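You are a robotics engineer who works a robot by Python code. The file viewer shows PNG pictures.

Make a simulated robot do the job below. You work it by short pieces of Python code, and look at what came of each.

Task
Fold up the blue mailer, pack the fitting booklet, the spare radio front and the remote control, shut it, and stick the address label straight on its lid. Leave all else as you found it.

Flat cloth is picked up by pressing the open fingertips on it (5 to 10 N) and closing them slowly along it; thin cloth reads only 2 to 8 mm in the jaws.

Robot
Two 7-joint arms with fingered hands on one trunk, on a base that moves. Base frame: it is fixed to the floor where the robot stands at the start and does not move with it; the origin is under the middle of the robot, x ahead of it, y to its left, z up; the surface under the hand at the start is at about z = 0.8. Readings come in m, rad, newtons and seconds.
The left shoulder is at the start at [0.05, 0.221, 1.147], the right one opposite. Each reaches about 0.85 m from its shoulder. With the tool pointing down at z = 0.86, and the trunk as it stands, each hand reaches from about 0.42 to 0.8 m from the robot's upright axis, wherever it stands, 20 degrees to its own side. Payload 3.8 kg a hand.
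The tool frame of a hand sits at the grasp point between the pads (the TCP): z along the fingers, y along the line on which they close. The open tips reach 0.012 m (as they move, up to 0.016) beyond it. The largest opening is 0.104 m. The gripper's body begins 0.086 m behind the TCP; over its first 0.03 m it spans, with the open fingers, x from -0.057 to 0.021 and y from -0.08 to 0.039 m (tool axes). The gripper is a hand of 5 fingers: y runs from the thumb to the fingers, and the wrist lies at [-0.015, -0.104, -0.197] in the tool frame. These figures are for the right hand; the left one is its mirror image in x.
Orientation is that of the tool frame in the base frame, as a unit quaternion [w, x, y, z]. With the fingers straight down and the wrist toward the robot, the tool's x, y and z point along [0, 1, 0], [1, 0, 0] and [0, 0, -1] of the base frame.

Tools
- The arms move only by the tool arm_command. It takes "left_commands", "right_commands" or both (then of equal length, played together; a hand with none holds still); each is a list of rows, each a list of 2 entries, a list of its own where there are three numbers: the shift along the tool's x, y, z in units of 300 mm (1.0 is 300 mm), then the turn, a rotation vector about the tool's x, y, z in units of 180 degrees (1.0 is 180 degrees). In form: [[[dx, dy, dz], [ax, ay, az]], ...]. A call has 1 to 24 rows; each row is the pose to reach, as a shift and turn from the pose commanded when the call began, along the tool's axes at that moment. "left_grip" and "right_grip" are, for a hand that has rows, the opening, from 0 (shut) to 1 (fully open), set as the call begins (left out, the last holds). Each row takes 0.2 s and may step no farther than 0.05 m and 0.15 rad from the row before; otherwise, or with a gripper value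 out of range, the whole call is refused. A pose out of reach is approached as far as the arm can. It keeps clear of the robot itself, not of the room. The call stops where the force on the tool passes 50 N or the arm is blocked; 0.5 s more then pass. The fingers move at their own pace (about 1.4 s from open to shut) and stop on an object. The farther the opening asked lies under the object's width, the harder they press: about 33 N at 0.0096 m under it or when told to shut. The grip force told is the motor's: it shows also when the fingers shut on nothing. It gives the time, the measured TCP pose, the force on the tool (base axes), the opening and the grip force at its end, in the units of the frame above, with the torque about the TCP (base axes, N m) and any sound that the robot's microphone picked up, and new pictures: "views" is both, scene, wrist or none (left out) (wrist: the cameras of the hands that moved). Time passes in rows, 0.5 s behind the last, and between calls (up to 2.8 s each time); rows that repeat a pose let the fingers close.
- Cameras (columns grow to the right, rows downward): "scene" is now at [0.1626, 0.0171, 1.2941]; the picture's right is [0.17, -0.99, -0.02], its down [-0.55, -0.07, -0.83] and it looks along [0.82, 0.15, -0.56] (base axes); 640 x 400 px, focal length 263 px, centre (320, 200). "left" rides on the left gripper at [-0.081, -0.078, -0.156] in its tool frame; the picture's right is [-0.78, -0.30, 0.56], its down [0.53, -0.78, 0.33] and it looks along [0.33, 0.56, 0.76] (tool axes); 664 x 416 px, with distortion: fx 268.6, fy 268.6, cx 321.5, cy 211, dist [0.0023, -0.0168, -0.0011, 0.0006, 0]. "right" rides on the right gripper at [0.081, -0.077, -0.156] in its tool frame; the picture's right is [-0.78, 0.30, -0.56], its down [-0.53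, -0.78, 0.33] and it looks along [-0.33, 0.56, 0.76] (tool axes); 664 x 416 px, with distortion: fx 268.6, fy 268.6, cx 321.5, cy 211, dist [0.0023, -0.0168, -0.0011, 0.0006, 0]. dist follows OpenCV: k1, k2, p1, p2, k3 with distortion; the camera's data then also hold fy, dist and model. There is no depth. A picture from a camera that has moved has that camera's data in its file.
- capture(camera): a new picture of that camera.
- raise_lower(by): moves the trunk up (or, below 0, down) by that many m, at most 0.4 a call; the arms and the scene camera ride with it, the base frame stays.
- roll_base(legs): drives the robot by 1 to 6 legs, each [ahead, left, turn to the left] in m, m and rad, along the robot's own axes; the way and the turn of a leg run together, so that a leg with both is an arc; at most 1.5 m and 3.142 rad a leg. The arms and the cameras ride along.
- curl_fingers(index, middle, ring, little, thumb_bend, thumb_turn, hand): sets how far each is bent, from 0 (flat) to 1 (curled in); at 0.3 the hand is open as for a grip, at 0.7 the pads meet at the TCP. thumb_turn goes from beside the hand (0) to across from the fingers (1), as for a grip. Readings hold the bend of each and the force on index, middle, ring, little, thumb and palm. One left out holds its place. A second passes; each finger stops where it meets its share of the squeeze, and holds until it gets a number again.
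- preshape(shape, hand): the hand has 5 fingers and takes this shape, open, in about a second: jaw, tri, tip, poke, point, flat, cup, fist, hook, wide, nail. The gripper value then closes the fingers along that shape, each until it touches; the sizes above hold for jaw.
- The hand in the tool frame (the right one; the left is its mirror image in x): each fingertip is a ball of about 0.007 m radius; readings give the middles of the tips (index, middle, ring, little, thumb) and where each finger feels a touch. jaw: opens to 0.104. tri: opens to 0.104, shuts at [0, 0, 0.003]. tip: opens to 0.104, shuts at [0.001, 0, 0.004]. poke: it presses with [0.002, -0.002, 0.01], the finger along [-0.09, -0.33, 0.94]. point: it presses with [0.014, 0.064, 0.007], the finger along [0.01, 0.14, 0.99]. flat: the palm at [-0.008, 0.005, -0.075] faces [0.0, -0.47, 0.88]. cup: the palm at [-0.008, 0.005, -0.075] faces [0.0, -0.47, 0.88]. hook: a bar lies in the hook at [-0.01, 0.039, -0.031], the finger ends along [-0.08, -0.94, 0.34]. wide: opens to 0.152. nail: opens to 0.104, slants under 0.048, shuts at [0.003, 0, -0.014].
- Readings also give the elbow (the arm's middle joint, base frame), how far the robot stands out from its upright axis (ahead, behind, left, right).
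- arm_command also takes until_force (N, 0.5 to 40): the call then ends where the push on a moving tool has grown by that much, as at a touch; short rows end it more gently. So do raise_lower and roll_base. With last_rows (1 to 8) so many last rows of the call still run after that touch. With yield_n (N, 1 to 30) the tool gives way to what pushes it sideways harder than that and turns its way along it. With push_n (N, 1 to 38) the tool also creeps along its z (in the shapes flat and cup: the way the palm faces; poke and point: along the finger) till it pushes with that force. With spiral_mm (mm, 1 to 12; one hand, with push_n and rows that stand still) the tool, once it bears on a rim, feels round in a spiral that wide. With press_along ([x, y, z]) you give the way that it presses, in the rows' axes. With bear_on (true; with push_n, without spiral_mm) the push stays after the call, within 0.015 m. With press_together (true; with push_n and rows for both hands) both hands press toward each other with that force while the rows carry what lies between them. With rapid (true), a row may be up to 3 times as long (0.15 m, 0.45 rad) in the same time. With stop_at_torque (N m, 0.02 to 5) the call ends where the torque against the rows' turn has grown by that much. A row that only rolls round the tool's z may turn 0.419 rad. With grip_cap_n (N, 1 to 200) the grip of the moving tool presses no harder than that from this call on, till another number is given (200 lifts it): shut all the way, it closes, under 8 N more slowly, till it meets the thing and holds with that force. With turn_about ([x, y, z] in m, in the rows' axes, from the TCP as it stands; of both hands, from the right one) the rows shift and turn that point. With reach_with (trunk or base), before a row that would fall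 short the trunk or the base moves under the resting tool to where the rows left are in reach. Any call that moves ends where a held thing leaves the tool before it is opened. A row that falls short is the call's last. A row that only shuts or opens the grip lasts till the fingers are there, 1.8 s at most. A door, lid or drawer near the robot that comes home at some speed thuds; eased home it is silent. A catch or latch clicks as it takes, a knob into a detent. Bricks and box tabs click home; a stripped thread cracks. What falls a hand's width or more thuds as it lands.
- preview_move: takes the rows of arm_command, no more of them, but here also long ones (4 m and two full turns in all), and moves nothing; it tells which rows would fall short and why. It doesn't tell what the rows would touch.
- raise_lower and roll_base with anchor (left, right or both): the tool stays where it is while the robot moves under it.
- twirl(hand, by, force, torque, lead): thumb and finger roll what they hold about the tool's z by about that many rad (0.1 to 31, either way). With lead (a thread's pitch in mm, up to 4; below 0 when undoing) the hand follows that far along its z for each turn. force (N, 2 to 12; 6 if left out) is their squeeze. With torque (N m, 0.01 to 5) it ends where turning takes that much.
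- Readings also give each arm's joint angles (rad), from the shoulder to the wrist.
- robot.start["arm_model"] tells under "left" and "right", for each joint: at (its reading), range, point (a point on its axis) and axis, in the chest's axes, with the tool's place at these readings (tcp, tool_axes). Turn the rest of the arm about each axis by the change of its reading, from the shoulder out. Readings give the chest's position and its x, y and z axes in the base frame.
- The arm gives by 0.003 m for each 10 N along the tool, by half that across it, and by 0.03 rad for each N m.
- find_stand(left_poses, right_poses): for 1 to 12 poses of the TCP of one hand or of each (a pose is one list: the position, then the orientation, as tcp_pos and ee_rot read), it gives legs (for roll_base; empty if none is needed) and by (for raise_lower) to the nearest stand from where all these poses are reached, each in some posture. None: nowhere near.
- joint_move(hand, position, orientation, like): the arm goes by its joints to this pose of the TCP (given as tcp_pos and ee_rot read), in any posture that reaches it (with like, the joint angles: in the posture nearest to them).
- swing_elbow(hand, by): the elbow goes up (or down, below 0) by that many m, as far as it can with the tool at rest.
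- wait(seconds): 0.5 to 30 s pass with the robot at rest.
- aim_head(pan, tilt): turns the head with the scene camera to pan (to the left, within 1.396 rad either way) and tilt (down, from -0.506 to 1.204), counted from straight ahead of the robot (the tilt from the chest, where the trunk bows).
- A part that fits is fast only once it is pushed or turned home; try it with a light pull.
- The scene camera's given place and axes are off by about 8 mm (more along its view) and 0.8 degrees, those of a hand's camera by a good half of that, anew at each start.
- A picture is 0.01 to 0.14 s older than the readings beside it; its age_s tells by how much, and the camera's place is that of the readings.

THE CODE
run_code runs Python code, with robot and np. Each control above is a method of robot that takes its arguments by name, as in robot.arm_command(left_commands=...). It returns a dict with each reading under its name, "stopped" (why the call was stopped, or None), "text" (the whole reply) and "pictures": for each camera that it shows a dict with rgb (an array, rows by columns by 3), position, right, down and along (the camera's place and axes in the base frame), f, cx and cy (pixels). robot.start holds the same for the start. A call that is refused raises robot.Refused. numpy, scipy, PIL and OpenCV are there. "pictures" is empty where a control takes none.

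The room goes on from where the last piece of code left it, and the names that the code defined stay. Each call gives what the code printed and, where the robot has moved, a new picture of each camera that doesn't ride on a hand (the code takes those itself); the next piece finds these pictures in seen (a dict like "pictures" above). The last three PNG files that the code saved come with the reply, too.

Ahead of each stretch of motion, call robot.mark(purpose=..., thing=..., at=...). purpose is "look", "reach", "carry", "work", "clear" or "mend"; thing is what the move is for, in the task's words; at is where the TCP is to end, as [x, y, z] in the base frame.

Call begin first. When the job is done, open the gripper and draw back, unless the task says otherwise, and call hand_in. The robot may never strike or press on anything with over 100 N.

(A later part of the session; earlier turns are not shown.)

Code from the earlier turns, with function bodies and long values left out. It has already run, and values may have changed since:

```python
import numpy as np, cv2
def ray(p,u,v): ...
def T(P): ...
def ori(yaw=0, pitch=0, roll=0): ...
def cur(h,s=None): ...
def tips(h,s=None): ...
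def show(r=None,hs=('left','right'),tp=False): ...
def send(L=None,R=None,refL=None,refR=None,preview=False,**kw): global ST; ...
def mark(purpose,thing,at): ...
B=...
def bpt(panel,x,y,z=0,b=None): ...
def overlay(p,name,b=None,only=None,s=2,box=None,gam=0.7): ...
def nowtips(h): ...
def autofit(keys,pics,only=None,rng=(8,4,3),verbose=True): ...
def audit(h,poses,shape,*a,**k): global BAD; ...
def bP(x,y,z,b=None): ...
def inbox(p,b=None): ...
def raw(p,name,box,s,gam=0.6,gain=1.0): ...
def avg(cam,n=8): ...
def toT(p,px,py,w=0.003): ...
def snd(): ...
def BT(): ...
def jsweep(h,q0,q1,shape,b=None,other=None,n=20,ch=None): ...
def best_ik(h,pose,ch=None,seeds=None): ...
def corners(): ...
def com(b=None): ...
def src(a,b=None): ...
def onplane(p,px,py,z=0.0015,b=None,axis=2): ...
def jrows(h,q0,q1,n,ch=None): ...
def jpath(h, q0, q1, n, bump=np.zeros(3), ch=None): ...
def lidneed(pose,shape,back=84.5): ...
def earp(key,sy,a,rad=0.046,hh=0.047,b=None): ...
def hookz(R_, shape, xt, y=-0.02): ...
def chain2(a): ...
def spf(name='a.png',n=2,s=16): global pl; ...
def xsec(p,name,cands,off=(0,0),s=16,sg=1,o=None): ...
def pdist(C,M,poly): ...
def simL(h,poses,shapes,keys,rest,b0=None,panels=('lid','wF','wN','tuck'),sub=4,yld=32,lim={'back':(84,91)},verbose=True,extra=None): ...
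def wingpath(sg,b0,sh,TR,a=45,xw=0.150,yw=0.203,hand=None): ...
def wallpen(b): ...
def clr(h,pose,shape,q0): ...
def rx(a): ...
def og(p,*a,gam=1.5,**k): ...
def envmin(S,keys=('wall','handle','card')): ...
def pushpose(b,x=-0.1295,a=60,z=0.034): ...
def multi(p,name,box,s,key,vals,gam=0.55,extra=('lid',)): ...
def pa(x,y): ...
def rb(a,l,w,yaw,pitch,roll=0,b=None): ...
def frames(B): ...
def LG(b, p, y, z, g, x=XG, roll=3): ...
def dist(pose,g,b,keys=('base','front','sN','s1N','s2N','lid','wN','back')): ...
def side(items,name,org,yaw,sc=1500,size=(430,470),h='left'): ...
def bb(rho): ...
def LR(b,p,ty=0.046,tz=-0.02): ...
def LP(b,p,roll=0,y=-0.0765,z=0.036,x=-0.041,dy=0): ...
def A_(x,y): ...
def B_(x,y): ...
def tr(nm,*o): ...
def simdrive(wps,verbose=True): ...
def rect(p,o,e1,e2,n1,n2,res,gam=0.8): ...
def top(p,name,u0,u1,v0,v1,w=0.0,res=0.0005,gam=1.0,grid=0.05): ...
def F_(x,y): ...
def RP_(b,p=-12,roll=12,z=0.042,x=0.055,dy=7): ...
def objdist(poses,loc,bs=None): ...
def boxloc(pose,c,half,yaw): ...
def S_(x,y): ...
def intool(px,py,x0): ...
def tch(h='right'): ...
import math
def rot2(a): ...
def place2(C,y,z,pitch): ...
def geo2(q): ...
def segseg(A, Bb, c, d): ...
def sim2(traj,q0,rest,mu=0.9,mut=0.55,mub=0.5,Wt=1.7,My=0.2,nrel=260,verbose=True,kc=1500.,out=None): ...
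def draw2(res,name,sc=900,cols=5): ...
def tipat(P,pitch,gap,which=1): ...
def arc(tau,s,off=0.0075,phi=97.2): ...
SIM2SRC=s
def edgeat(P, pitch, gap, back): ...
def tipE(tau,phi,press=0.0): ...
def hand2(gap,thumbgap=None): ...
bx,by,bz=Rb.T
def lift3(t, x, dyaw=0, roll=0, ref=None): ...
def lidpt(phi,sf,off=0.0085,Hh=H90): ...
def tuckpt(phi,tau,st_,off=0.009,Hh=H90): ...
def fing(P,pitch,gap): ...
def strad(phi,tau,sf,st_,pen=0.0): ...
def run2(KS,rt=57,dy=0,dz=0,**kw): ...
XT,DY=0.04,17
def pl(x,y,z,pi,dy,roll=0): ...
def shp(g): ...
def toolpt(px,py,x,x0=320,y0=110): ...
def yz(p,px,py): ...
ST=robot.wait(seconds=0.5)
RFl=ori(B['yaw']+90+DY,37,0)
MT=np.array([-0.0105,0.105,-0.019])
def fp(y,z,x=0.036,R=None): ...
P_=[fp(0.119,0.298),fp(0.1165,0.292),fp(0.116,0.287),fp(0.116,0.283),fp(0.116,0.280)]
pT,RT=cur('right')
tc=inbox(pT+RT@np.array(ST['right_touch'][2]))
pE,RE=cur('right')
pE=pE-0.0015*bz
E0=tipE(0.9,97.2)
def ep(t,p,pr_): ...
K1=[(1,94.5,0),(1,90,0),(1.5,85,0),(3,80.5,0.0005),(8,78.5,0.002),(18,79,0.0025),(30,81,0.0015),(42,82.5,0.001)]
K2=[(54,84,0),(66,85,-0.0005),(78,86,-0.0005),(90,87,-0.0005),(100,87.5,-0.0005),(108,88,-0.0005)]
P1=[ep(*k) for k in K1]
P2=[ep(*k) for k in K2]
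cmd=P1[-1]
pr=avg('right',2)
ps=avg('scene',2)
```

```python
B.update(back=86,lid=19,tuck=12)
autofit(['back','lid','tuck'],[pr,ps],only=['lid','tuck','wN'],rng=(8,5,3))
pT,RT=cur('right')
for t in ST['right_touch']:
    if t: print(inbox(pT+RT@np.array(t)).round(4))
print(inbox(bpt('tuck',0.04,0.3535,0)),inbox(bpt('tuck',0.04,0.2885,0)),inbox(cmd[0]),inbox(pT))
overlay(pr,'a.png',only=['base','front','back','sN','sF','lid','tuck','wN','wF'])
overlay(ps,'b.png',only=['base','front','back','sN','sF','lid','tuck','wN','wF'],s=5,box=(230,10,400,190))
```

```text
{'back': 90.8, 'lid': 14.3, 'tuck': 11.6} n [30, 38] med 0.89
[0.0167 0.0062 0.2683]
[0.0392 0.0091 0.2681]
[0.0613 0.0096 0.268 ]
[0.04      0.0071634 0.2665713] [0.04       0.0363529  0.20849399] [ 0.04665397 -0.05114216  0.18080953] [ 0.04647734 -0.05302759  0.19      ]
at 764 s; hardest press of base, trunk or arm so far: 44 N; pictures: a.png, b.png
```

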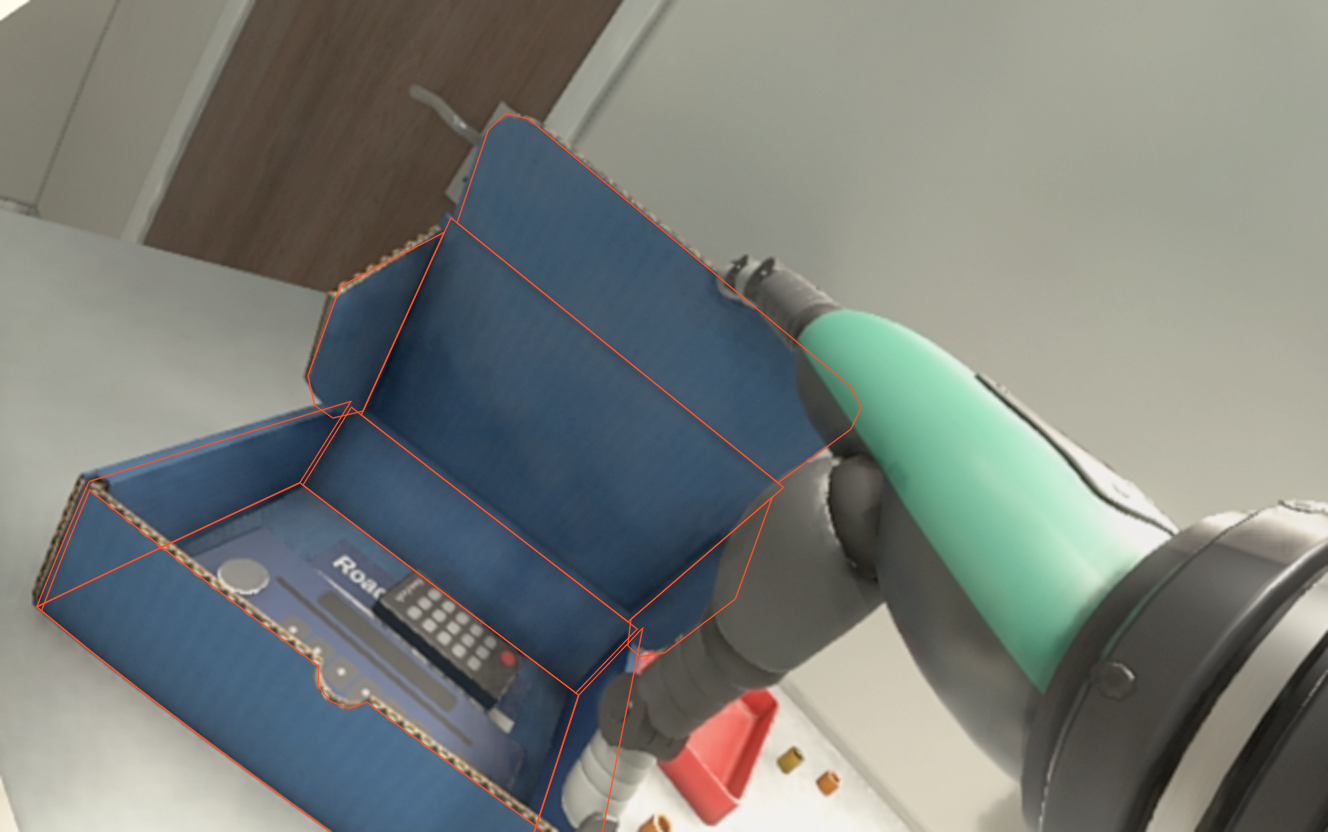

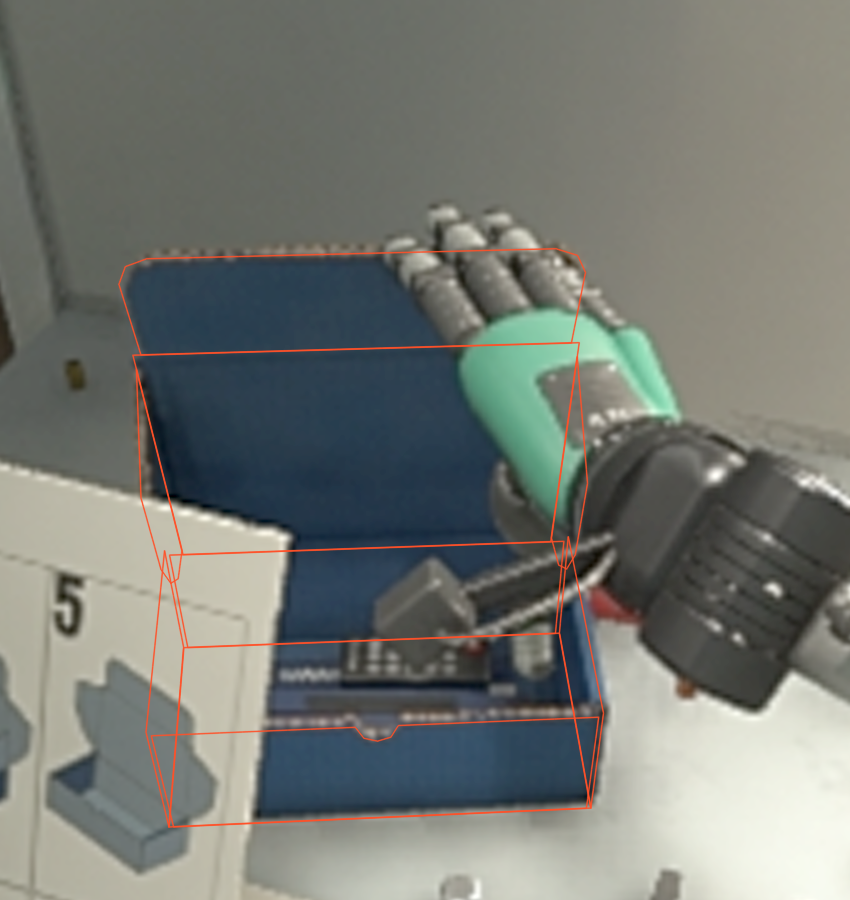

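```python
K2=[(50,83.5,0.0015),(58,84.5,0.0015),(66,85,0.001),(75,86,0.001),(84,86.5,0.0005),(93,87,0.0005),(101,87.5,0.0005),(107,88,0.0005)]
P2=[ep(*k) for k in K2]
r=send(R=P2,refR=cmd,views='wrist');cmd=P2[-1];show(hs=('right',))
pT,RT=cur('right')
for t in ST['right_touch']:
    if t: print(inbox(pT+RT@np.array(t)).round(4))
pr=avg('right',2);ps=avg('scene',2)
B.update(back=84,lid=10,tuck=104)
overlay(pr,'a.png',only=['base','front','back','sN','sF','lid','tuck','wN','wF'])
overlay(ps,'b.png',only=['base','front','back','sN','sF','lid','tuck','wN','wF'],s=5,box=(230,10,400,190))
```

```text
t 765.8 stopped: None []
  right [ 0.2164 -0.0451  0.121 ] [130.   37.2   0.2] F [ 1.4 -0.7  2.6] gap 0.1692 ff [0.1, 0.0, 1.9, 0.1, 0.0, 0.0] elb [ 0.66 -0.32  0.21] [('right_touch', [None, None, [-0.0301, 0.085, -0.0279], None, None])]
[0.0606 0.0073 0.193 ]
at 769 s; hardest press of base, trunk or arm so far: 44 N; pictures: scene, a.png, b.png
```

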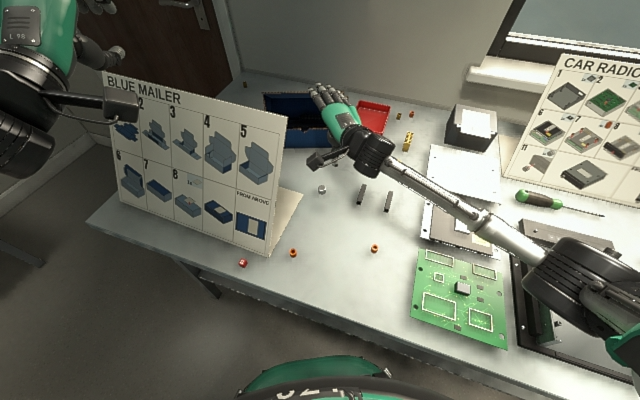

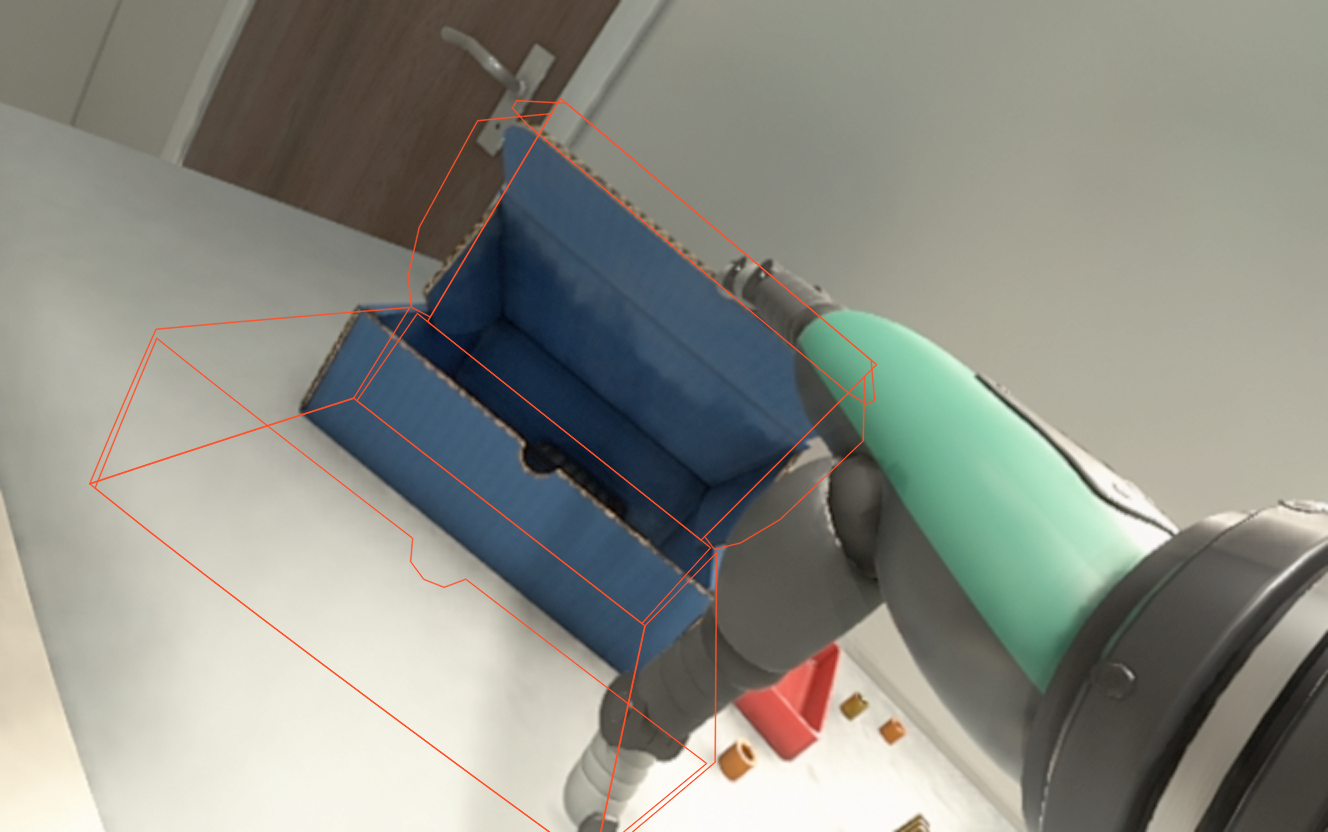

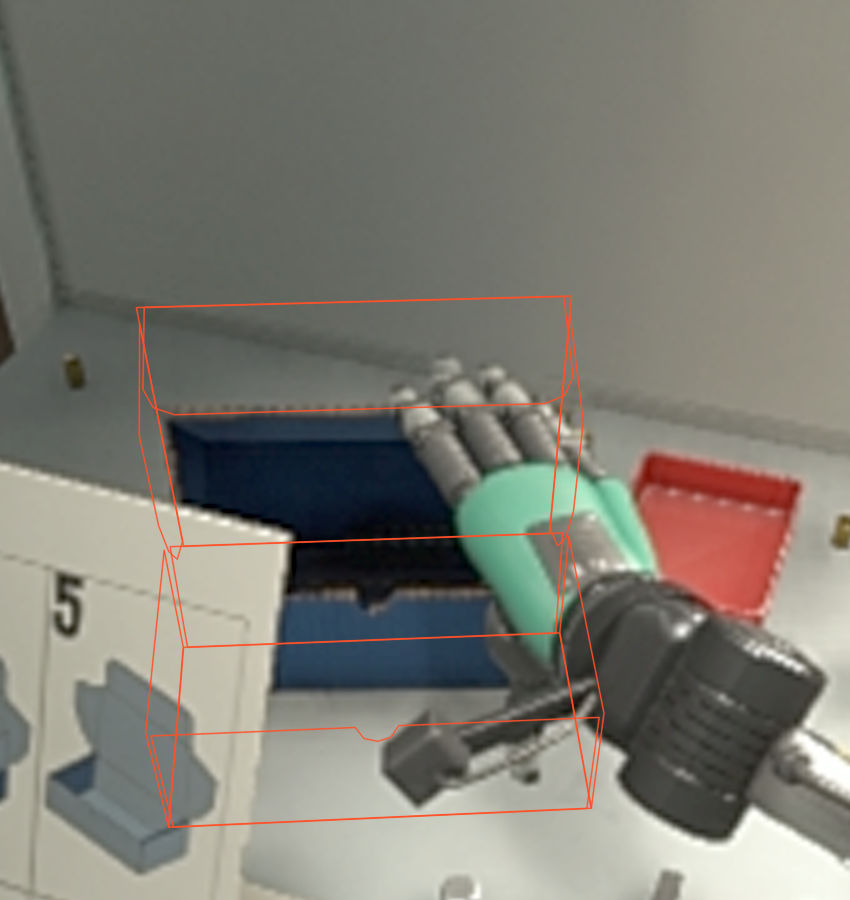

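```python
Bpre=dict(B)
B.update(u=B['u']+0.10*by[0],v=B['v']+0.10*by[1],back=90,lid=53,tuck=2)
pr=avg('right',4);ps=avg('scene',4)
def ob(p,x,y,s=2,x0=0,y0=0): return (p,x0+(x+.5)/s-.5,y0+(y+.5)/s-.5)
print(inbox(toT(pr,303/2,410/2,0.0),Bpre), inbox(toT(pr,620/2,668/2,0.0),Bpre), inbox(toT(ps,230+280/5,10+688/5,0),Bpre), inbox(toT(ps,230+500/5,10+686/5,0),Bpre))
autofit(['u','v','yaw','lid','tuck'],[pr,ps],only=['front','tuck','sN'],rng=(12,8,5,3))
overlay(pr,'a.png',only=['base','front','back','sN','sF','lid','tuck','wN','wF'])
overlay(ps,'b.png',only=['base','front','back','sN','sF','lid','tuck','wN','wF'],s=5,box=(230,40,420,190))
print([bP(x,y,0).round(3) for x in(-.117,.117) for y in(-.075,.075)])
```

```text
[-0.11901733  0.03775695 -0.0015    ] [ 0.10839443  0.02928409 -0.0015    ] [-0.05580413  0.03363601 -0.0015    ] [ 0.07664679  0.0275687  -0.0015    ]
{'u': 0.1157, 'v': 0.0791, 'yaw': 21.0, 'lid': 52.5, 'tuck': 6.0} n [77, 48] med 0.36
[array([ 0.033, -0.033,  0.002]), array([-0.02 ,  0.107,  0.002]), array([0.252, 0.051, 0.002]), array([0.198, 0.191, 0.002])]
at 778 s; hardest press of base, trunk or arm so far: 44 N; pictures: a.png, b.png
```

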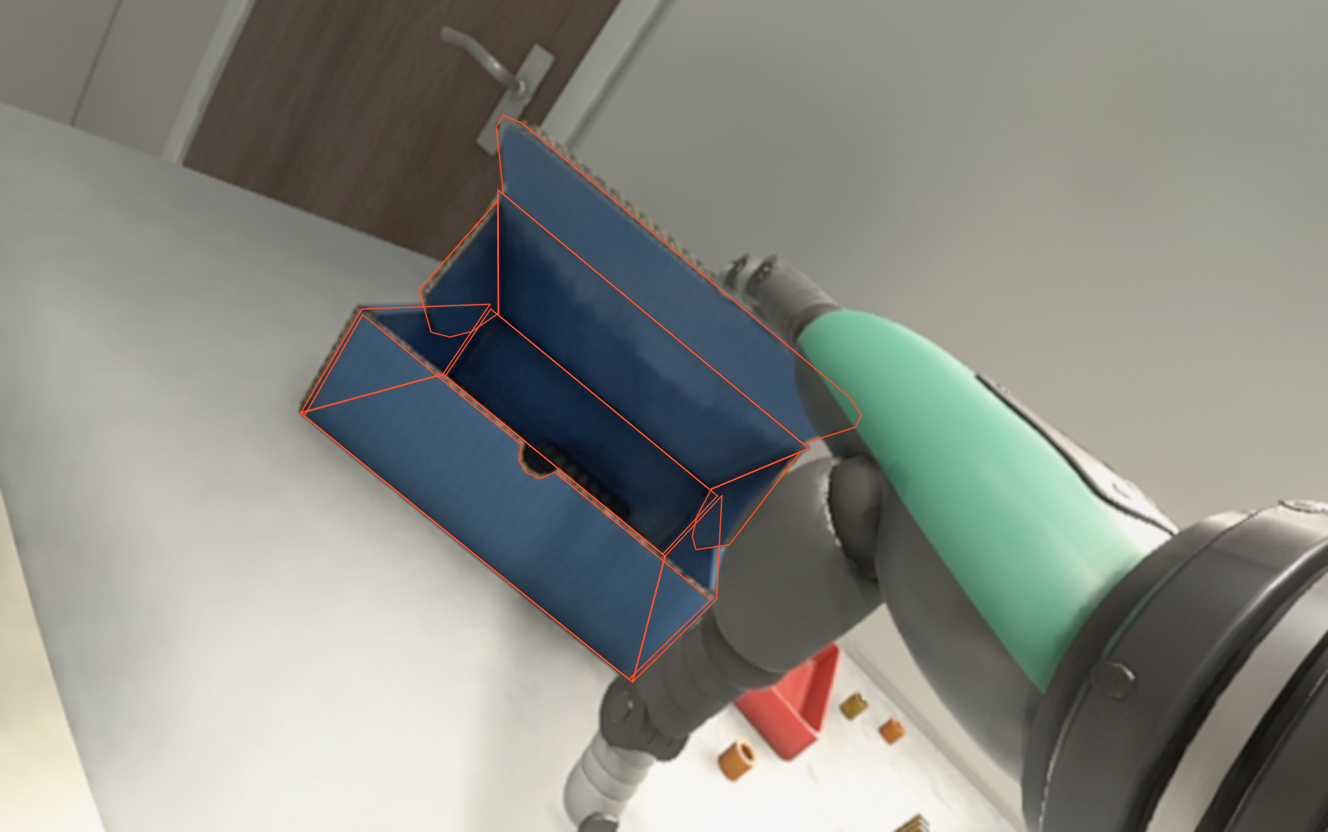

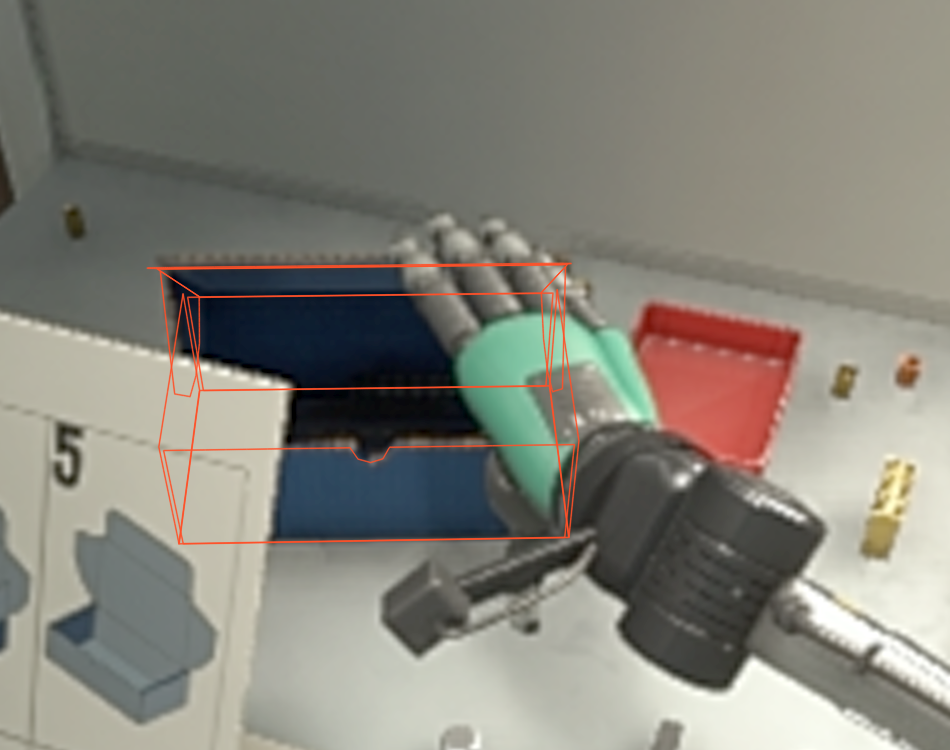

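```python
def hand2(gap,thumbgap=None):
    m=np.array([0.024,-0.088]);Ls=np.array([0.055,0.025,0.018])
    G=[0.0,0.02,0.044,0.056,0.085,0.104,0.152];A=np.array([[13,-26,-52],[17,-20,-44],[20,-12,-31],[22,-7,-21],[23,6,5],[25,16,14],[52,24,12]])
    an=np.radians([np.interp(gap,G,A[:,i]) for i in range(3)]);e=m+np.cumsum(np.stack([Ls*np.sin(an),Ls*np.cos(an)],1),0)
    t=np.array([gap/2+0.007,np.interp(gap,[0,0.104,0.128,0.152],[0.004,0.004,-0.003,-0.0135])]);e=e+(t-e[-1])*np.array([[0.4],[0.8],[1]])
    C=[(m,e[0],0.009,'fp'),(e[0],e[1],0.008,'fm'),(e[1],e[2],0.007,'fd')]
    g=gap if thumbgap is None else thumbgap
    b=np.array([-0.035,-0.095]);t=np.array([-g/2-0.008,np.interp(g,[0,0.104,0.128,0.152],[0.003,0.002,-0.005,-0.0164])]);d=np.linalg.norm(t-b);n=np.array([-(t-b)[1],(t-b)[0]])/d
    bu=np.sqrt(max(0.108**2-d*d,0))*0.25;k=b+(t-b)*0.42+n*bu*0.8;ip=b+(t-b)*0.78+n*bu*0.7
    C+=[(b,k,0.016,'th'),(k,ip,0.010,'tm'),(ip,t,0.0075,'td'),(np.array([0.015,-0.092]),np.array([-0.015,-0.107]),0.017,'palm')]
    return C
s=SIM2SRC
s=s.replace("dh=np.zeros(2);vh=np.zeros(2)","dh=np.zeros(2);vh=np.zeros(2);dr=0.;vr=0.")
s=s.replace("Hh=H0+(Hn-H0)*min(1,(s_+1)/(nrel*0.75))+dh;Fh=np.zeros(2);","Hh=H0+(Hn-H0)*min(1,(s_+1)/(nrel*0.75));rel=Hh-Wr;Hh=Hh+dh+dr*np.stack([-rel[...,1],rel[...,0]],-1);Fh=np.zeros(2);Mh=0.;")
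s=s.replace("Hl=H0+dh\n","Hl=H0 if it==0 else Hh;Wr=place2([((-0.104,-0.197),(0,0),0,'')],y,z,pi)[0,0]\n")
s=s.replace("Fh-=N*n+f*np.array([-n[1],n[0]]);","ff=-(N*n+f*np.array([-n[1],n[0]]));Fh+=ff;Mh+=(Pb[i]-Wr)[0]*ff[1]-(Pb[i]-Wr)[1]*ff[0];")
s=s.replace("dh=dh+vh","dh=dh+vh;vr=0.8*vr+(Mh-110*dr)/2500;dr+=vr").replace("kh=1200.","kh=2000.").replace("mut=0.55","mut=0.27").replace("mub=0.5","mub=0.35").replace("kc=6000.","kc=4500.")
s=s.replace("if D<0.003:","if D<0.004:").replace("0.003-D,0,mub,6000.","0.004-D,0,mub,9000.").replace("o+R@[-0.075,0.0695]\n","o+R@[-0.075,0.067]\n").replace("o+R@[-0.075,0.002],o+R@[-0.075,0.067]","o+R@[-0.0755,0.002],o+R@[-0.0755,0.067]")
exec(s);SIM3SRC=s
def span(phi,tau,rf,st_,df=0.,dn=0.,du=0.):
    # df: fingers pressed into the lid; dn: thumb pressed along the flap's normal; du: thumb dragged toward the crease
    F=lidpt(phi,0.145-rf,0.0085-df);Th=tuckpt(phi,tau,st_-du,0.009-dn);L=np.linalg.norm(F-Th)
    from scipy.optimize import brentq
    dd=lambda g:hand2(g)[2][1]-hand2(g)[5][1]
    g=0.152 if L>=np.linalg.norm(dd(0.152)) else brentq(lambda g:np.linalg.norm(dd(g))-L,0.02,0.152)
    d=F-Th;pi=math.degrees(math.atan2(d[1],d[0])+math.atan2(dd(g)[1],dd(g)[0]))
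    th=hand2(g)[5][1];a=math.radians(pi)
    return tuple(Th-th[0]*np.array([math.cos(a),math.sin(a)])-th[1]*np.array([math.sin(a),-math.cos(a)]))+(pi,g)
q02=np.array([0,-0.0001,0,*np.radians([90,84,3])]);r02=np.radians([84,52,2])
KS=[(6,3,0.02,0.036,-0.003),(1,3,0.02,0.037,0.004,0.002),(1,18,0.02,0.037,0.008,0.005),(2,34,0.02,0.038,0.009,0.007),(4,50,0.02,0.039,0.009,0.007),(7,63,0.02,0.039,0.009,0.006),(12,74,0.02,0.039,0.008,0.005,0.002),(19,86,0.02,0.039,0.008,0.004,0.002),(26,96,0.02,0.039,0.008,0.004,0.002),(30,106,0.02,0.039,0.008,0.004,0.002),(24,106,0.02,0.039,0.008,0.004),(18,104,0.02,0.039,0.008,0.003)]
tr_=[span(*k) for k in KS]
res,rs=sim2(tr_,q02,r02,mu=0.9);draw2(res,'a.png',cols=6);print(np.degrees(rs))
```

```text
0 hand -24 77 p-3 g146 | Y 0.1 rho 0.0 back 91 phi 6 tau 3 tip -135 89 ['td-tuck35 0.8/0.5']
1 hand -26 64 p-0 g147 | Y 0.1 rho -0.1 back 91 phi 1 tau 3 tip -136 71 ['fd-lid126 3.1/0.8', 'td-tuck35 0.9/-0.3']
2 hand -25 56 p3 g147 | Y 0.1 rho 0.1 back 91 phi 1 tau 15 tip -134 56 ['fd-lid126 4.8/1.2', 'td-tuck33 4.3/-0.9', 'wall 4.8/0.3']
3 hand -22 52 p6 g144 | Y 0.2 rho 0.3 back 91 phi 1 tau 28 tip -129 43 ['fd-lid126 3.9/-0.3', 'td-tuck31 8.2/-1.1', 'wall 9.9/-0.1']
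4 hand -20 53 p7 g139 | Y 1.3 rho 0.3 back 92 phi 1 tau 37 tip -125 35 ['fd-lid124 3.7/-3.3', 'td-tuck30 10.4/1.0', 'wall 11.5/0.2']
5 hand -18 58 p7 g134 | Y 6.5 rho 0.0 back 92 phi 1 tau 37 tip -125 36 ['fd-lid119 4.9/-4.4', 'td-tuck29 7.5/3.7', 'wall 7.8/2.0']
6 hand -15 68 p3 g128 | Y 7.1 rho -0.0 back 91 phi 1 tau 22 tip -132 49 ['fd-lid119 3.1/-2.4', 'td-tuck22 3.3/2.8', 'wall 1.4/-0.4']
7 hand -12 79 p-3 g123 | Y 7.1 rho -0.1 back 91 phi 4 tau 13 tip -135 71 ['fd-lid119 3.0/0.6', 'td-tuck16 0.2/0.1']
8 hand -7 89 p-8 g117 | Y 7.1 rho -0.1 back 91 phi 9 tau 12 tip -134 88 ['fd-lid119 3.1/1.2']
9 hand -2 95 p-12 g110 | Y 7.1 rho -0.1 back 91 phi 11 tau 12 tip -133 95 ['fd-lid119 2.7/1.4']
10 hand -5 86 p-5 g110 | Y 7.1 rho -0.0 back 91 phi 6 tau 12 tip -135 77 ['fd-lid120 1.8/1.3', 'td-tuck3 0.8/-0.6']
11 hand -7 77 p1 g113 | Y 7.0 rho 0.2 back 91 phi 0 tau 12 tip -135 59 ['td-tuck4 3.4/-1.1', 'wall 2.1/-0.5']
[84.         56.55489948  5.00881859]
at 778 s; hardest press of base, trunk or arm so far: 44 N; pictures: a.png
```

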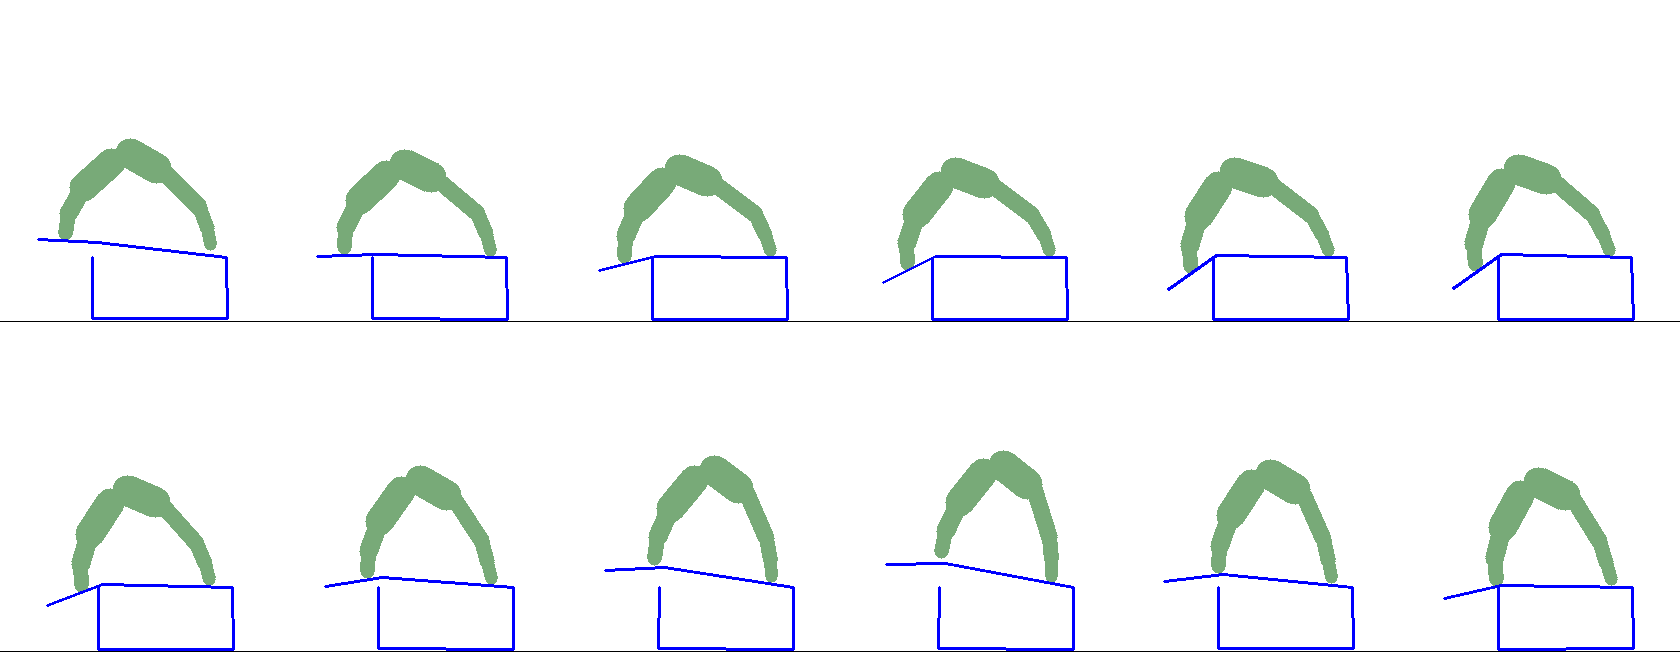

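```python
from scipy.optimize import brentq
def two(F,Th):
    L=np.linalg.norm(F-Th);dd=lambda g:hand2(g)[2][1]-hand2(g)[5][1]
    g=0.152 if L>=np.linalg.norm(dd(0.152)) else brentq(lambda g:np.linalg.norm(dd(g))-L,0.02,0.152)
    d=F-Th;pi=math.degrees(math.atan2(d[1],d[0])+math.atan2(dd(g)[1],dd(g)[0]))
    th=hand2(g)[5][1];a=math.radians(pi)
    return tuple(Th-th[0]*np.array([math.cos(a),math.sin(a)])-th[1]*np.array([math.sin(a),-math.cos(a)]))+(pi,g)
def spanF(phi,tau,rf,st_,Nf,Vt,Hh,ca=0.0005):
    F=lidpt(phi,0.145-rf)+[-0.00022*Hh,-(ca*(Nf+Vt)+0.00055*Nf)];Th=tuckpt(phi,tau,st_)+[0.00022*Hh,-(ca*(Nf+Vt)+0.00022*Vt)]
    return two(F,Th)
KS=[(6,3,0.022,0.044,-3,1,0),(1,3,0.022,0.044,4,1.5,0),(1,18,0.022,0.044,6,4,0.5),(1.5,34,0.022,0.044,8,6.5,2),(2.5,50,0.022,0.044,9,5.5,4),(4,62,0.022,0.043,9,4,6),(7,72,0.022,0.042,9,2,7),(12,80,0.022,0.040,9,0.5,7),(19,89,0.022,0.038,9,0.5,7),(26,98,0.022,0.037,9,1,6.5),(29,107,0.022,0.036,9,1.5,6.5),(24,106,0.022,0.036,8,1.5,5),(18,104,0.022,0.036,8,1.5,4)]
tr_=[spanF(*k) for k in KS]
for mu in (0.9,0.7):
    res,rs=sim2(tr_,q02,r02,mu=mu);print(np.degrees(rs))
    if mu==0.9: draw2(res,'a.png',cols=7)
```

```text
0 hand -30 75 p-4 g152 | Y 0.0 rho 0.0 back 91 phi 6 tau 3 tip -135 90 ['td-tuck43 0.7/0.3']
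1 hand -30 60 p-0 g152 | Y 0.1 rho -0.1 back 91 phi 1 tau 4 tip -136 70 ['fd-lid124 4.1/0.4', 'td-tuck42 0.7/0.4']
2 hand -30 52 p4 g152 | Y 0.1 rho 0.1 back 91 phi 1 tau 17 tip -134 54 ['fd-lid124 4.9/2.1', 'td-tuck41 3.8/-2.4', 'wall 5.0/-0.1']
3 hand -27 44 p7 g150 | Y 0.2 rho 0.3 back 91 phi 1 tau 31 tip -128 40 ['fd-lid125 5.1/3.8', 'td-tuck40 7.2/-6.0', 'wall 11.6/-1.3']
4 hand -24 43 p10 g145 | Y 0.4 rho 0.4 back 92 phi 1 tau 45 tip -120 28 ['fd-lid124 4.9/2.0', 'td-tuck38 8.6/-6.0', 'wall 14.7/-2.1']
5 hand -21 46 p11 g139 | Y 1.6 rho 0.2 back 93 phi 1 tau 54 tip -112 22 ['fd-lid123 6.0/-2.3', 'td-tuck36 9.4/-1.8', 'wall 14.5/-0.3']
6 hand -19 53 p10 g133 | Y 5.4 rho -0.2 back 92 phi 2 tau 56 tip -111 23 ['fd-lid119 8.3/-7.4', 'td-tuck33 8.9/5.8', 'wall 8.7/3.0']
7 hand -17 64 p5 g128 | Y 5.4 rho -0.2 back 91 phi 3 tau 50 tip -116 30 ['fd-lid119 6.2/-5.1', 'td-tuck24 5.0/4.4', 'wall 0.4/-0.1']
8 hand -13 75 p-1 g122 | Y 5.3 rho -0.1 back 91 phi 4 tau 32 tip -128 50 ['fd-lid121 4.3/0.6', 'td-tuck13 0.1/-0.0']
9 hand -8 86 p-7 g118 | Y 5.4 rho -0.2 back 91 phi 7 tau 32 tip -129 60 ['fd-lid121 3.9/1.8']
10 hand -4 90 p-10 g112 | Y 5.7 rho -0.2 back 91 phi 8 tau 32 tip -129 62 ['fd-lid121 3.8/2.1']
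11 hand -6 84 p-4 g113 | Y 5.7 rho -0.1 back 91 phi 6 tau 32 tip -129 56 ['fd-lid121 2.8/1.5', 'td-tuck2 0.6/-0.5']
12 hand -8 75 p1 g114 | Y 5.7 rho 0.3 back 91 phi 1 tau 30 tip -129 42 ['td-lid0 0.9/-0.7', 'td-tuck3 4.4/-2.6', 'wall 4.4/-1.5']
[84.         56.58525625 24.44900873]
0 hand -30 75 p-4 g152 | Y 0.0 rho 0.0 back 91 phi 6 tau 3 tip -135 90 ['td-tuck43 0.7/0.2']
1 hand -30 60 p-0 g152 | Y 0.1 rho -0.1 back 91 phi 1 tau 4 tip -136 70 ['fd-lid124 4.1/0.5', 'td-tuck42 0.7/0.4']
2 hand -30 52 p4 g152 | Y 0.1 rho 0.1 back 91 phi 1 tau 17 tip -134 54 ['fd-lid124 4.9/2.1', 'td-tuck41 3.8/-2.5', 'wall 5.0/-0.1']
3 hand -27 44 p7 g150 | Y 0.2 rho 0.3 back 91 phi 1 tau 31 tip -128 40 ['fd-lid125 5.5/3.1', 'td-tuck40 7.1/-5.0', 'wall 11.3/-0.9']
4 hand -24 43 p10 g145 | Y 0.4 rho 0.3 back 92 phi 1 tau 45 tip -119 28 ['fd-lid124 5.4/1.4', 'td-tuck39 8.5/-4.9', 'wall 14.3/-1.5']
5 hand -21 46 p11 g139 | Y 1.8 rho 0.1 back 93 phi 2 tau 55 tip -112 22 ['fd-lid123 6.5/-2.9', 'td-tuck36 9.3/-0.8', 'wall 14.0/0.3']
6 hand -19 53 p10 g133 | Y 6.4 rho -0.2 back 92 phi 3 tau 55 tip -112 24 ['fd-lid118 8.3/-5.8', 'td-tuck34 7.5/5.0', 'wall 7.7/2.7']
7 hand -17 64 p5 g128 | Y 6.4 rho -0.1 back 91 phi 2 tau 45 tip -119 32 ['fd-lid119 5.3/-3.7', 'td-tuck23 4.5/3.1', 'wall 2.0/0.3']
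8 hand -13 75 p-1 g122 | Y 6.4 rho -0.1 back 91 phi 4 tau 31 tip -129 51 ['fd-lid120 4.4/0.8']
9 hand -8 86 p-7 g118 | Y 6.4 rho -0.2 back 91 phi 6 tau 31 tip -129 59 ['fd-lid120 3.9/1.9']
10 hand -4 90 p-10 g112 | Y 7.0 rho -0.2 back 91 phi 7 tau 31 tip -129 61 ['fd-lid120 3.7/2.1']
11 hand -6 84 p-4 g113 | Y 7.0 rho -0.1 back 91 phi 6 tau 31 tip -129 58 ['fd-lid120 3.1/1.4', 'td-tuck3 0.6/-0.4']
12 hand -8 75 p1 g114 | Y 7.0 rho 0.2 back 91 phi 1 tau 31 tip -128 42 ['fd-lid120 0.2/0.1', 'td-tuck5 4.4/-2.5', 'wall 3.5/-1.2']
[84.         56.57361825 23.51415777]
at 778 s; hardest press of base, trunk or arm so far: 44 N; pictures: a.png
```

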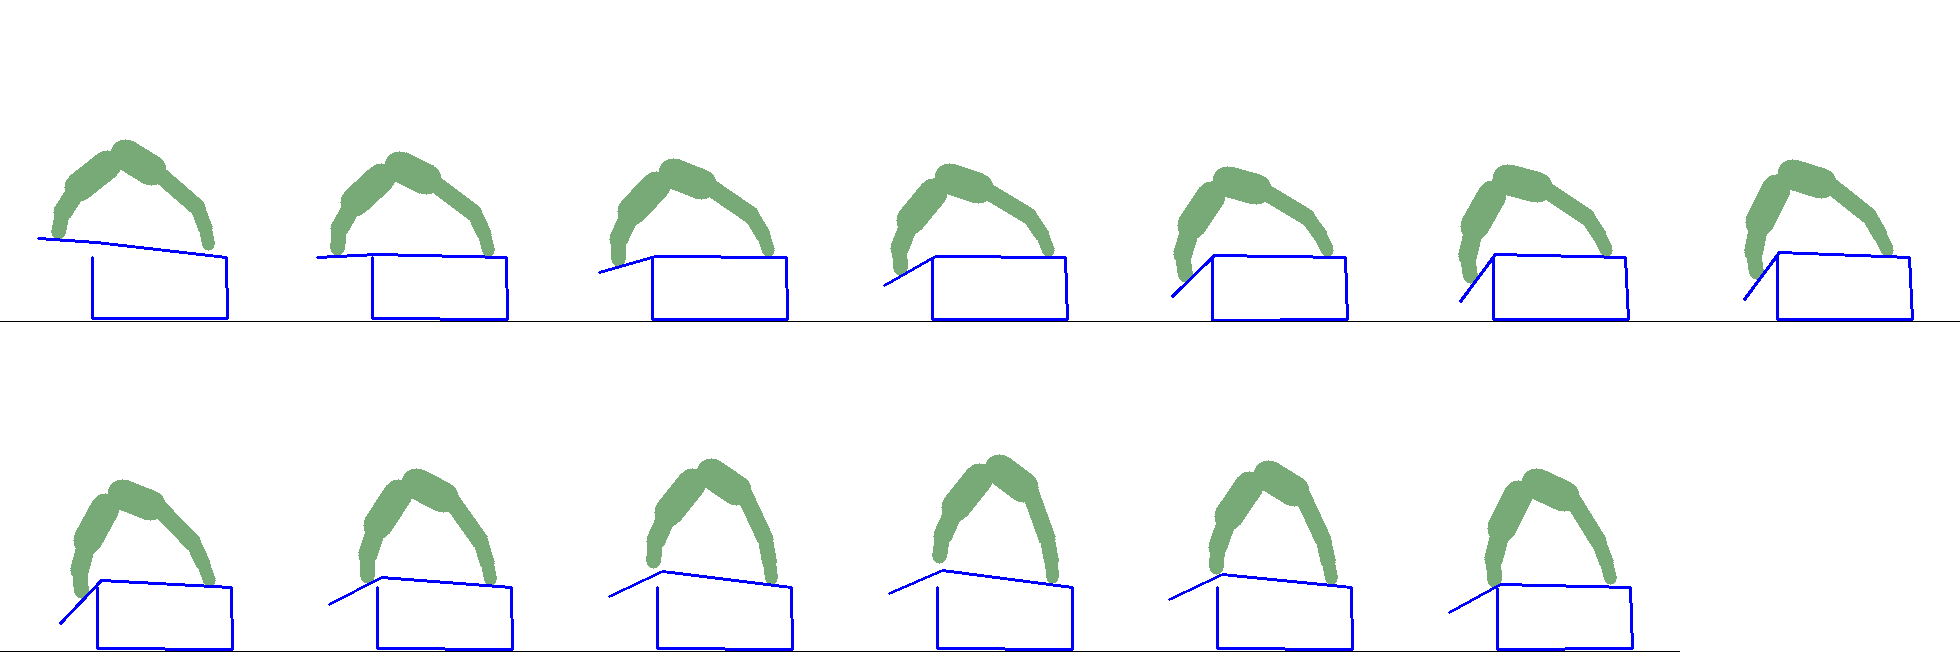

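```python
pT,RT=cur('right')
def toolpt2(px,py,x):
    d=RT.T@(BT().T@ray(pr,px/2-.25,py/2-.25));o=RT.T@(T(pr['position'])-pT);return o+d*(x-o[0])/d[0]
for q_,x in (((598,800),0),((622,703),0.009),((690,670),0.0),((770,570),0.0),((855,510),0.012),((640,760),0)): print(q_,toolpt2(*q_,x).round(4))
def spanG(Th,rf,phi,Nf,Vt,Hh,ca=0.0005):
    F=lidpt(phi,0.145-rf)+[-0.00022*Hh,-(ca*(Nf+Vt)+0.00055*Nf)];Th=np.array(Th)+[0.00022*Hh,-(ca*(Nf+Vt)+0.00022*Vt)]
    L=np.linalg.norm(F-Th)
    if L>0.167: Th[0]=F[0]-math.sqrt(0.167**2-(F[1]-Th[1])**2)
    return two(F,Th)
def K3(rf=0.006):
    return [spanG((-0.1,0.095),rf,6,-3,1,0),spanG((-0.1,0.079),rf,0,5,2,0),spanG((-0.1,0.068),rf,0,7,9,1),spanG((-0.1,0.056),rf,1,8,12,2),spanG((-0.1,0.044),rf,2,9,11,3),spanG((-0.096,0.034),rf,4,10,8,6)]+[spanG(tuckpt(p,t,s_),rf,p,10,V,H) for p,t,s_,V,H in ((8,74,0.050,1,7),(12,81,0.049,0.5,6),(18,89,0.048,0.5,6),(25,96,0.047,1,6),(30,101,0.046,1.5,5.5),(30,109,0.045,1.5,5.5),(25,109,0.045,1.5,4.5),(20,108,0.044,1.5,4))]
tr_=K3()
for mu in (0.9,0.65):
    res,rs=sim2(tr_,q02,r02,mu=mu);print(np.degrees(rs))
    if mu==0.9: draw2(res,'a.png',cols=7)
```

```text
(598, 800) [ 0.     -0.0844 -0.0197]
(622, 703) [ 0.009  -0.0649 -0.0323]
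(690, 670) [ 0.     -0.0539 -0.0427]
(770, 570) [ 0.     -0.0313 -0.0632]
(855, 510) [ 0.012  -0.0295 -0.0948]
(640, 760) [ 0.     -0.0742 -0.0323]
0 hand -14 74 p-4 g152 | Y 0.1 rho 0.0 back 91 phi 6 tau 3 tip -135 90 ['td-tuck27 0.8/0.5']
1 hand -14 59 p0 g152 | Y 0.2 rho -0.2 back 91 phi 1 tau 3 tip -136 68 ['fd-lid140 5.0/0.5', 'td-tuck26 1.4/0.8', 'wall 0.3/-0.1']
2 hand -13 47 p4 g152 | Y 0.3 rho 0.3 back 91 phi 0 tau 24 tip -131 46 ['fd-lid140 5.3/2.4', 'td-tuck25 9.7/-4.4', 'wall 11.6/-1.3']
3 hand -12 39 p8 g152 | Y 0.5 rho 0.7 back 92 phi 0 tau 47 tip -118 26 ['fd-lid142 3.9/1.8', 'td-tuck27 12.8/-11.5', 'wall 19.4/-6.5']
4 hand -10 33 p12 g152 | Y 0.7 rho 0.3 back 94 phi 1 tau 65 tip -103 15 ['fd-lid141 6.4/0.2', 'td-tuck36 10.3/-9.2', 'wall 20.8/-5.6']
5 hand -8 30 p15 g152 | Y 1.4 rho 0.2 back 94 phi 1 tau 74 tip -95 12 ['fd-lid141 6.9/-0.7', 'td-tuck43 8.7/-7.8', 'wall 21.4/-5.4']
6 hand -10 41 p10 g151 | Y 2.5 rho -0.3 back 92 phi 5 tau 71 tip -99 24 ['fd-lid139 9.3/-4.3', 'td-tuck42 5.6/2.6', 'wall 5.5/1.8']
7 hand -9 48 p7 g147 | Y 2.4 rho -0.3 back 91 phi 10 tau 77 tip -93 33 ['fd-lid138 9.9/-4.9', 'td-tuck41 6.3/3.0', 'wall 0.7/0.2']
8 hand -7 58 p2 g141 | Y 2.3 rho -0.4 back 91 phi 16 tau 87 tip -86 47 ['fd-lid138 10.3/-2.9', 'td-tuck41 5.8/2.1']
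9 hand -4 69 p-5 g136 | Y 2.3 rho -0.5 back 89 phi 23 tau 92 tip -80 65 ['fd-lid137 11.6/-4.7', 'th-lid0 1.3/1.0', 'tm-lid0 1.6/0.8', 'td-tuck41 6.1/1.8', 'wall 0.2/-0.0']
10 hand -1 76 p-10 g133 | Y 2.2 rho -0.6 back 86 phi 29 tau 95 tip -74 78 ['fd-lid135 13.2/-9.2', 'th-lid0 3.5/3.0', 'tm-lid0 4.5/1.8', 'td-tuck42 5.7/1.5']
11 hand 3 78 p-9 g127 | Y 2.3 rho -0.7 back 84 phi 29 tau 99 tip -68 77 ['fd-lid131 14.3/-12.9', 'th-lid0 3.8/3.4', 'tm-lid0 9.7/2.3', 'td-tuck42 5.7/0.2']
12 hand 2 72 p-4 g127 | Y 2.4 rho -0.6 back 84 phi 24 tau 99 tip -68 64 ['fd-lid132 13.3/-11.7', 'th-lid0 1.6/0.0', 'tm-lid0 10.9/2.1', 'td-tuck41 5.8/0.3']
13 hand 1 66 p0 g127 | Y 2.4 rho -0.5 back 85 phi 19 tau 99 tip -67 52 ['fd-lid132 12.3/-10.9', 'tm-lid0 10.2/1.0', 'td-tuck41 5.1/-0.3']
[84.         56.74618194 66.77357371]
0 hand -14 74 p-4 g152 | Y 0.0 rho 0.0 back 91 phi 6 tau 3 tip -135 90 ['td-tuck27 0.8/0.4']
1 hand -14 59 p0 g152 | Y 0.1 rho -0.2 back 91 phi 1 tau 3 tip -136 68 ['fd-lid140 5.0/0.5', 'td-tuck26 1.4/0.7', 'wall 0.3/-0.1']
2 hand -13 47 p4 g152 | Y 0.2 rho 0.3 back 91 phi 0 tau 24 tip -131 46 ['fd-lid140 5.3/2.4', 'td-tuck25 9.7/-4.5', 'wall 11.7/-1.4']
3 hand -12 39 p8 g152 | Y 0.5 rho 0.4 back 92 phi 1 tau 48 tip -117 25 ['fd-lid141 5.8/0.7', 'td-tuck29 12.0/-7.8', 'wall 17.8/-4.0']
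4 hand -10 33 p12 g152 | Y 1.4 rho 0.1 back 94 phi 1 tau 66 tip -103 15 ['fd-lid140 7.9/-0.5', 'td-tuck37 9.8/-6.4', 'wall 19.5/-3.3']
5 hand -8 30 p15 g152 | Y 2.3 rho 0.1 back 94 phi 2 tau 74 tip -95 12 ['fd-lid140 8.1/-1.3', 'td-tuck45 8.5/-5.5', 'wall 20.3/-3.3']
6 hand -10 41 p10 g151 | Y 3.0 rho -0.3 back 92 phi 6 tau 72 tip -98 25 ['fd-lid138 9.5/-4.4', 'td-tuck44 5.3/2.7', 'wall 3.9/1.3']
7 hand -9 48 p7 g147 | Y 2.9 rho -0.3 back 91 phi 10 tau 79 tip -93 35 ['fd-lid138 9.9/-4.3', 'td-tuck43 5.5/2.8']
8 hand -7 58 p2 g141 | Y 2.9 rho -0.4 back 91 phi 17 tau 87 tip -86 49 ['fd-lid138 10.5/-2.5', 'td-tuck43 5.5/2.2']
9 hand -4 69 p-5 g136 | Y 2.9 rho -0.5 back 89 phi 24 tau 92 tip -80 67 ['fd-lid136 11.9/-5.1', 'th-lid0 3.6/2.2', 'td-tuck43 5.6/3.4']
10 hand -1 76 p-10 g133 | Y 2.8 rho -0.6 back 87 phi 29 tau 94 tip -75 78 ['fd-lid135 13.4/-8.0', 'th-lid0 4.0/2.5', 'tm-lid0 3.6/1.3', 'td-tuck42 5.7/2.6']
11 hand 3 78 p-9 g127 | Y 2.9 rho -0.7 back 84 phi 29 tau 98 tip -68 78 ['fd-lid131 14.6/-9.5', 'th-lid0 3.8/2.4', 'tm-lid0 7.4/1.7', 'td-tuck42 5.6/1.4']
12 hand 2 72 p-4 g127 | Y 2.9 rho -0.6 back 84 phi 24 tau 98 tip -68 64 ['fd-lid131 13.6/-8.5', 'th-lid0 1.6/-0.6', 'tm-lid0 8.5/1.3', 'td-tuck41 5.8/1.5']
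13 hand 1 66 p0 g127 | Y 3.0 rho -0.5 back 85 phi 19 tau 98 tip -68 52 ['fd-lid131 12.5/-7.9', 'tm-lid0 7.6/0.0', 'td-tuck41 5.0/0.8']
[84.         56.71826477 66.13487502]
at 778 s; hardest press of base, trunk or arm so far: 44 N; pictures: a.png
```

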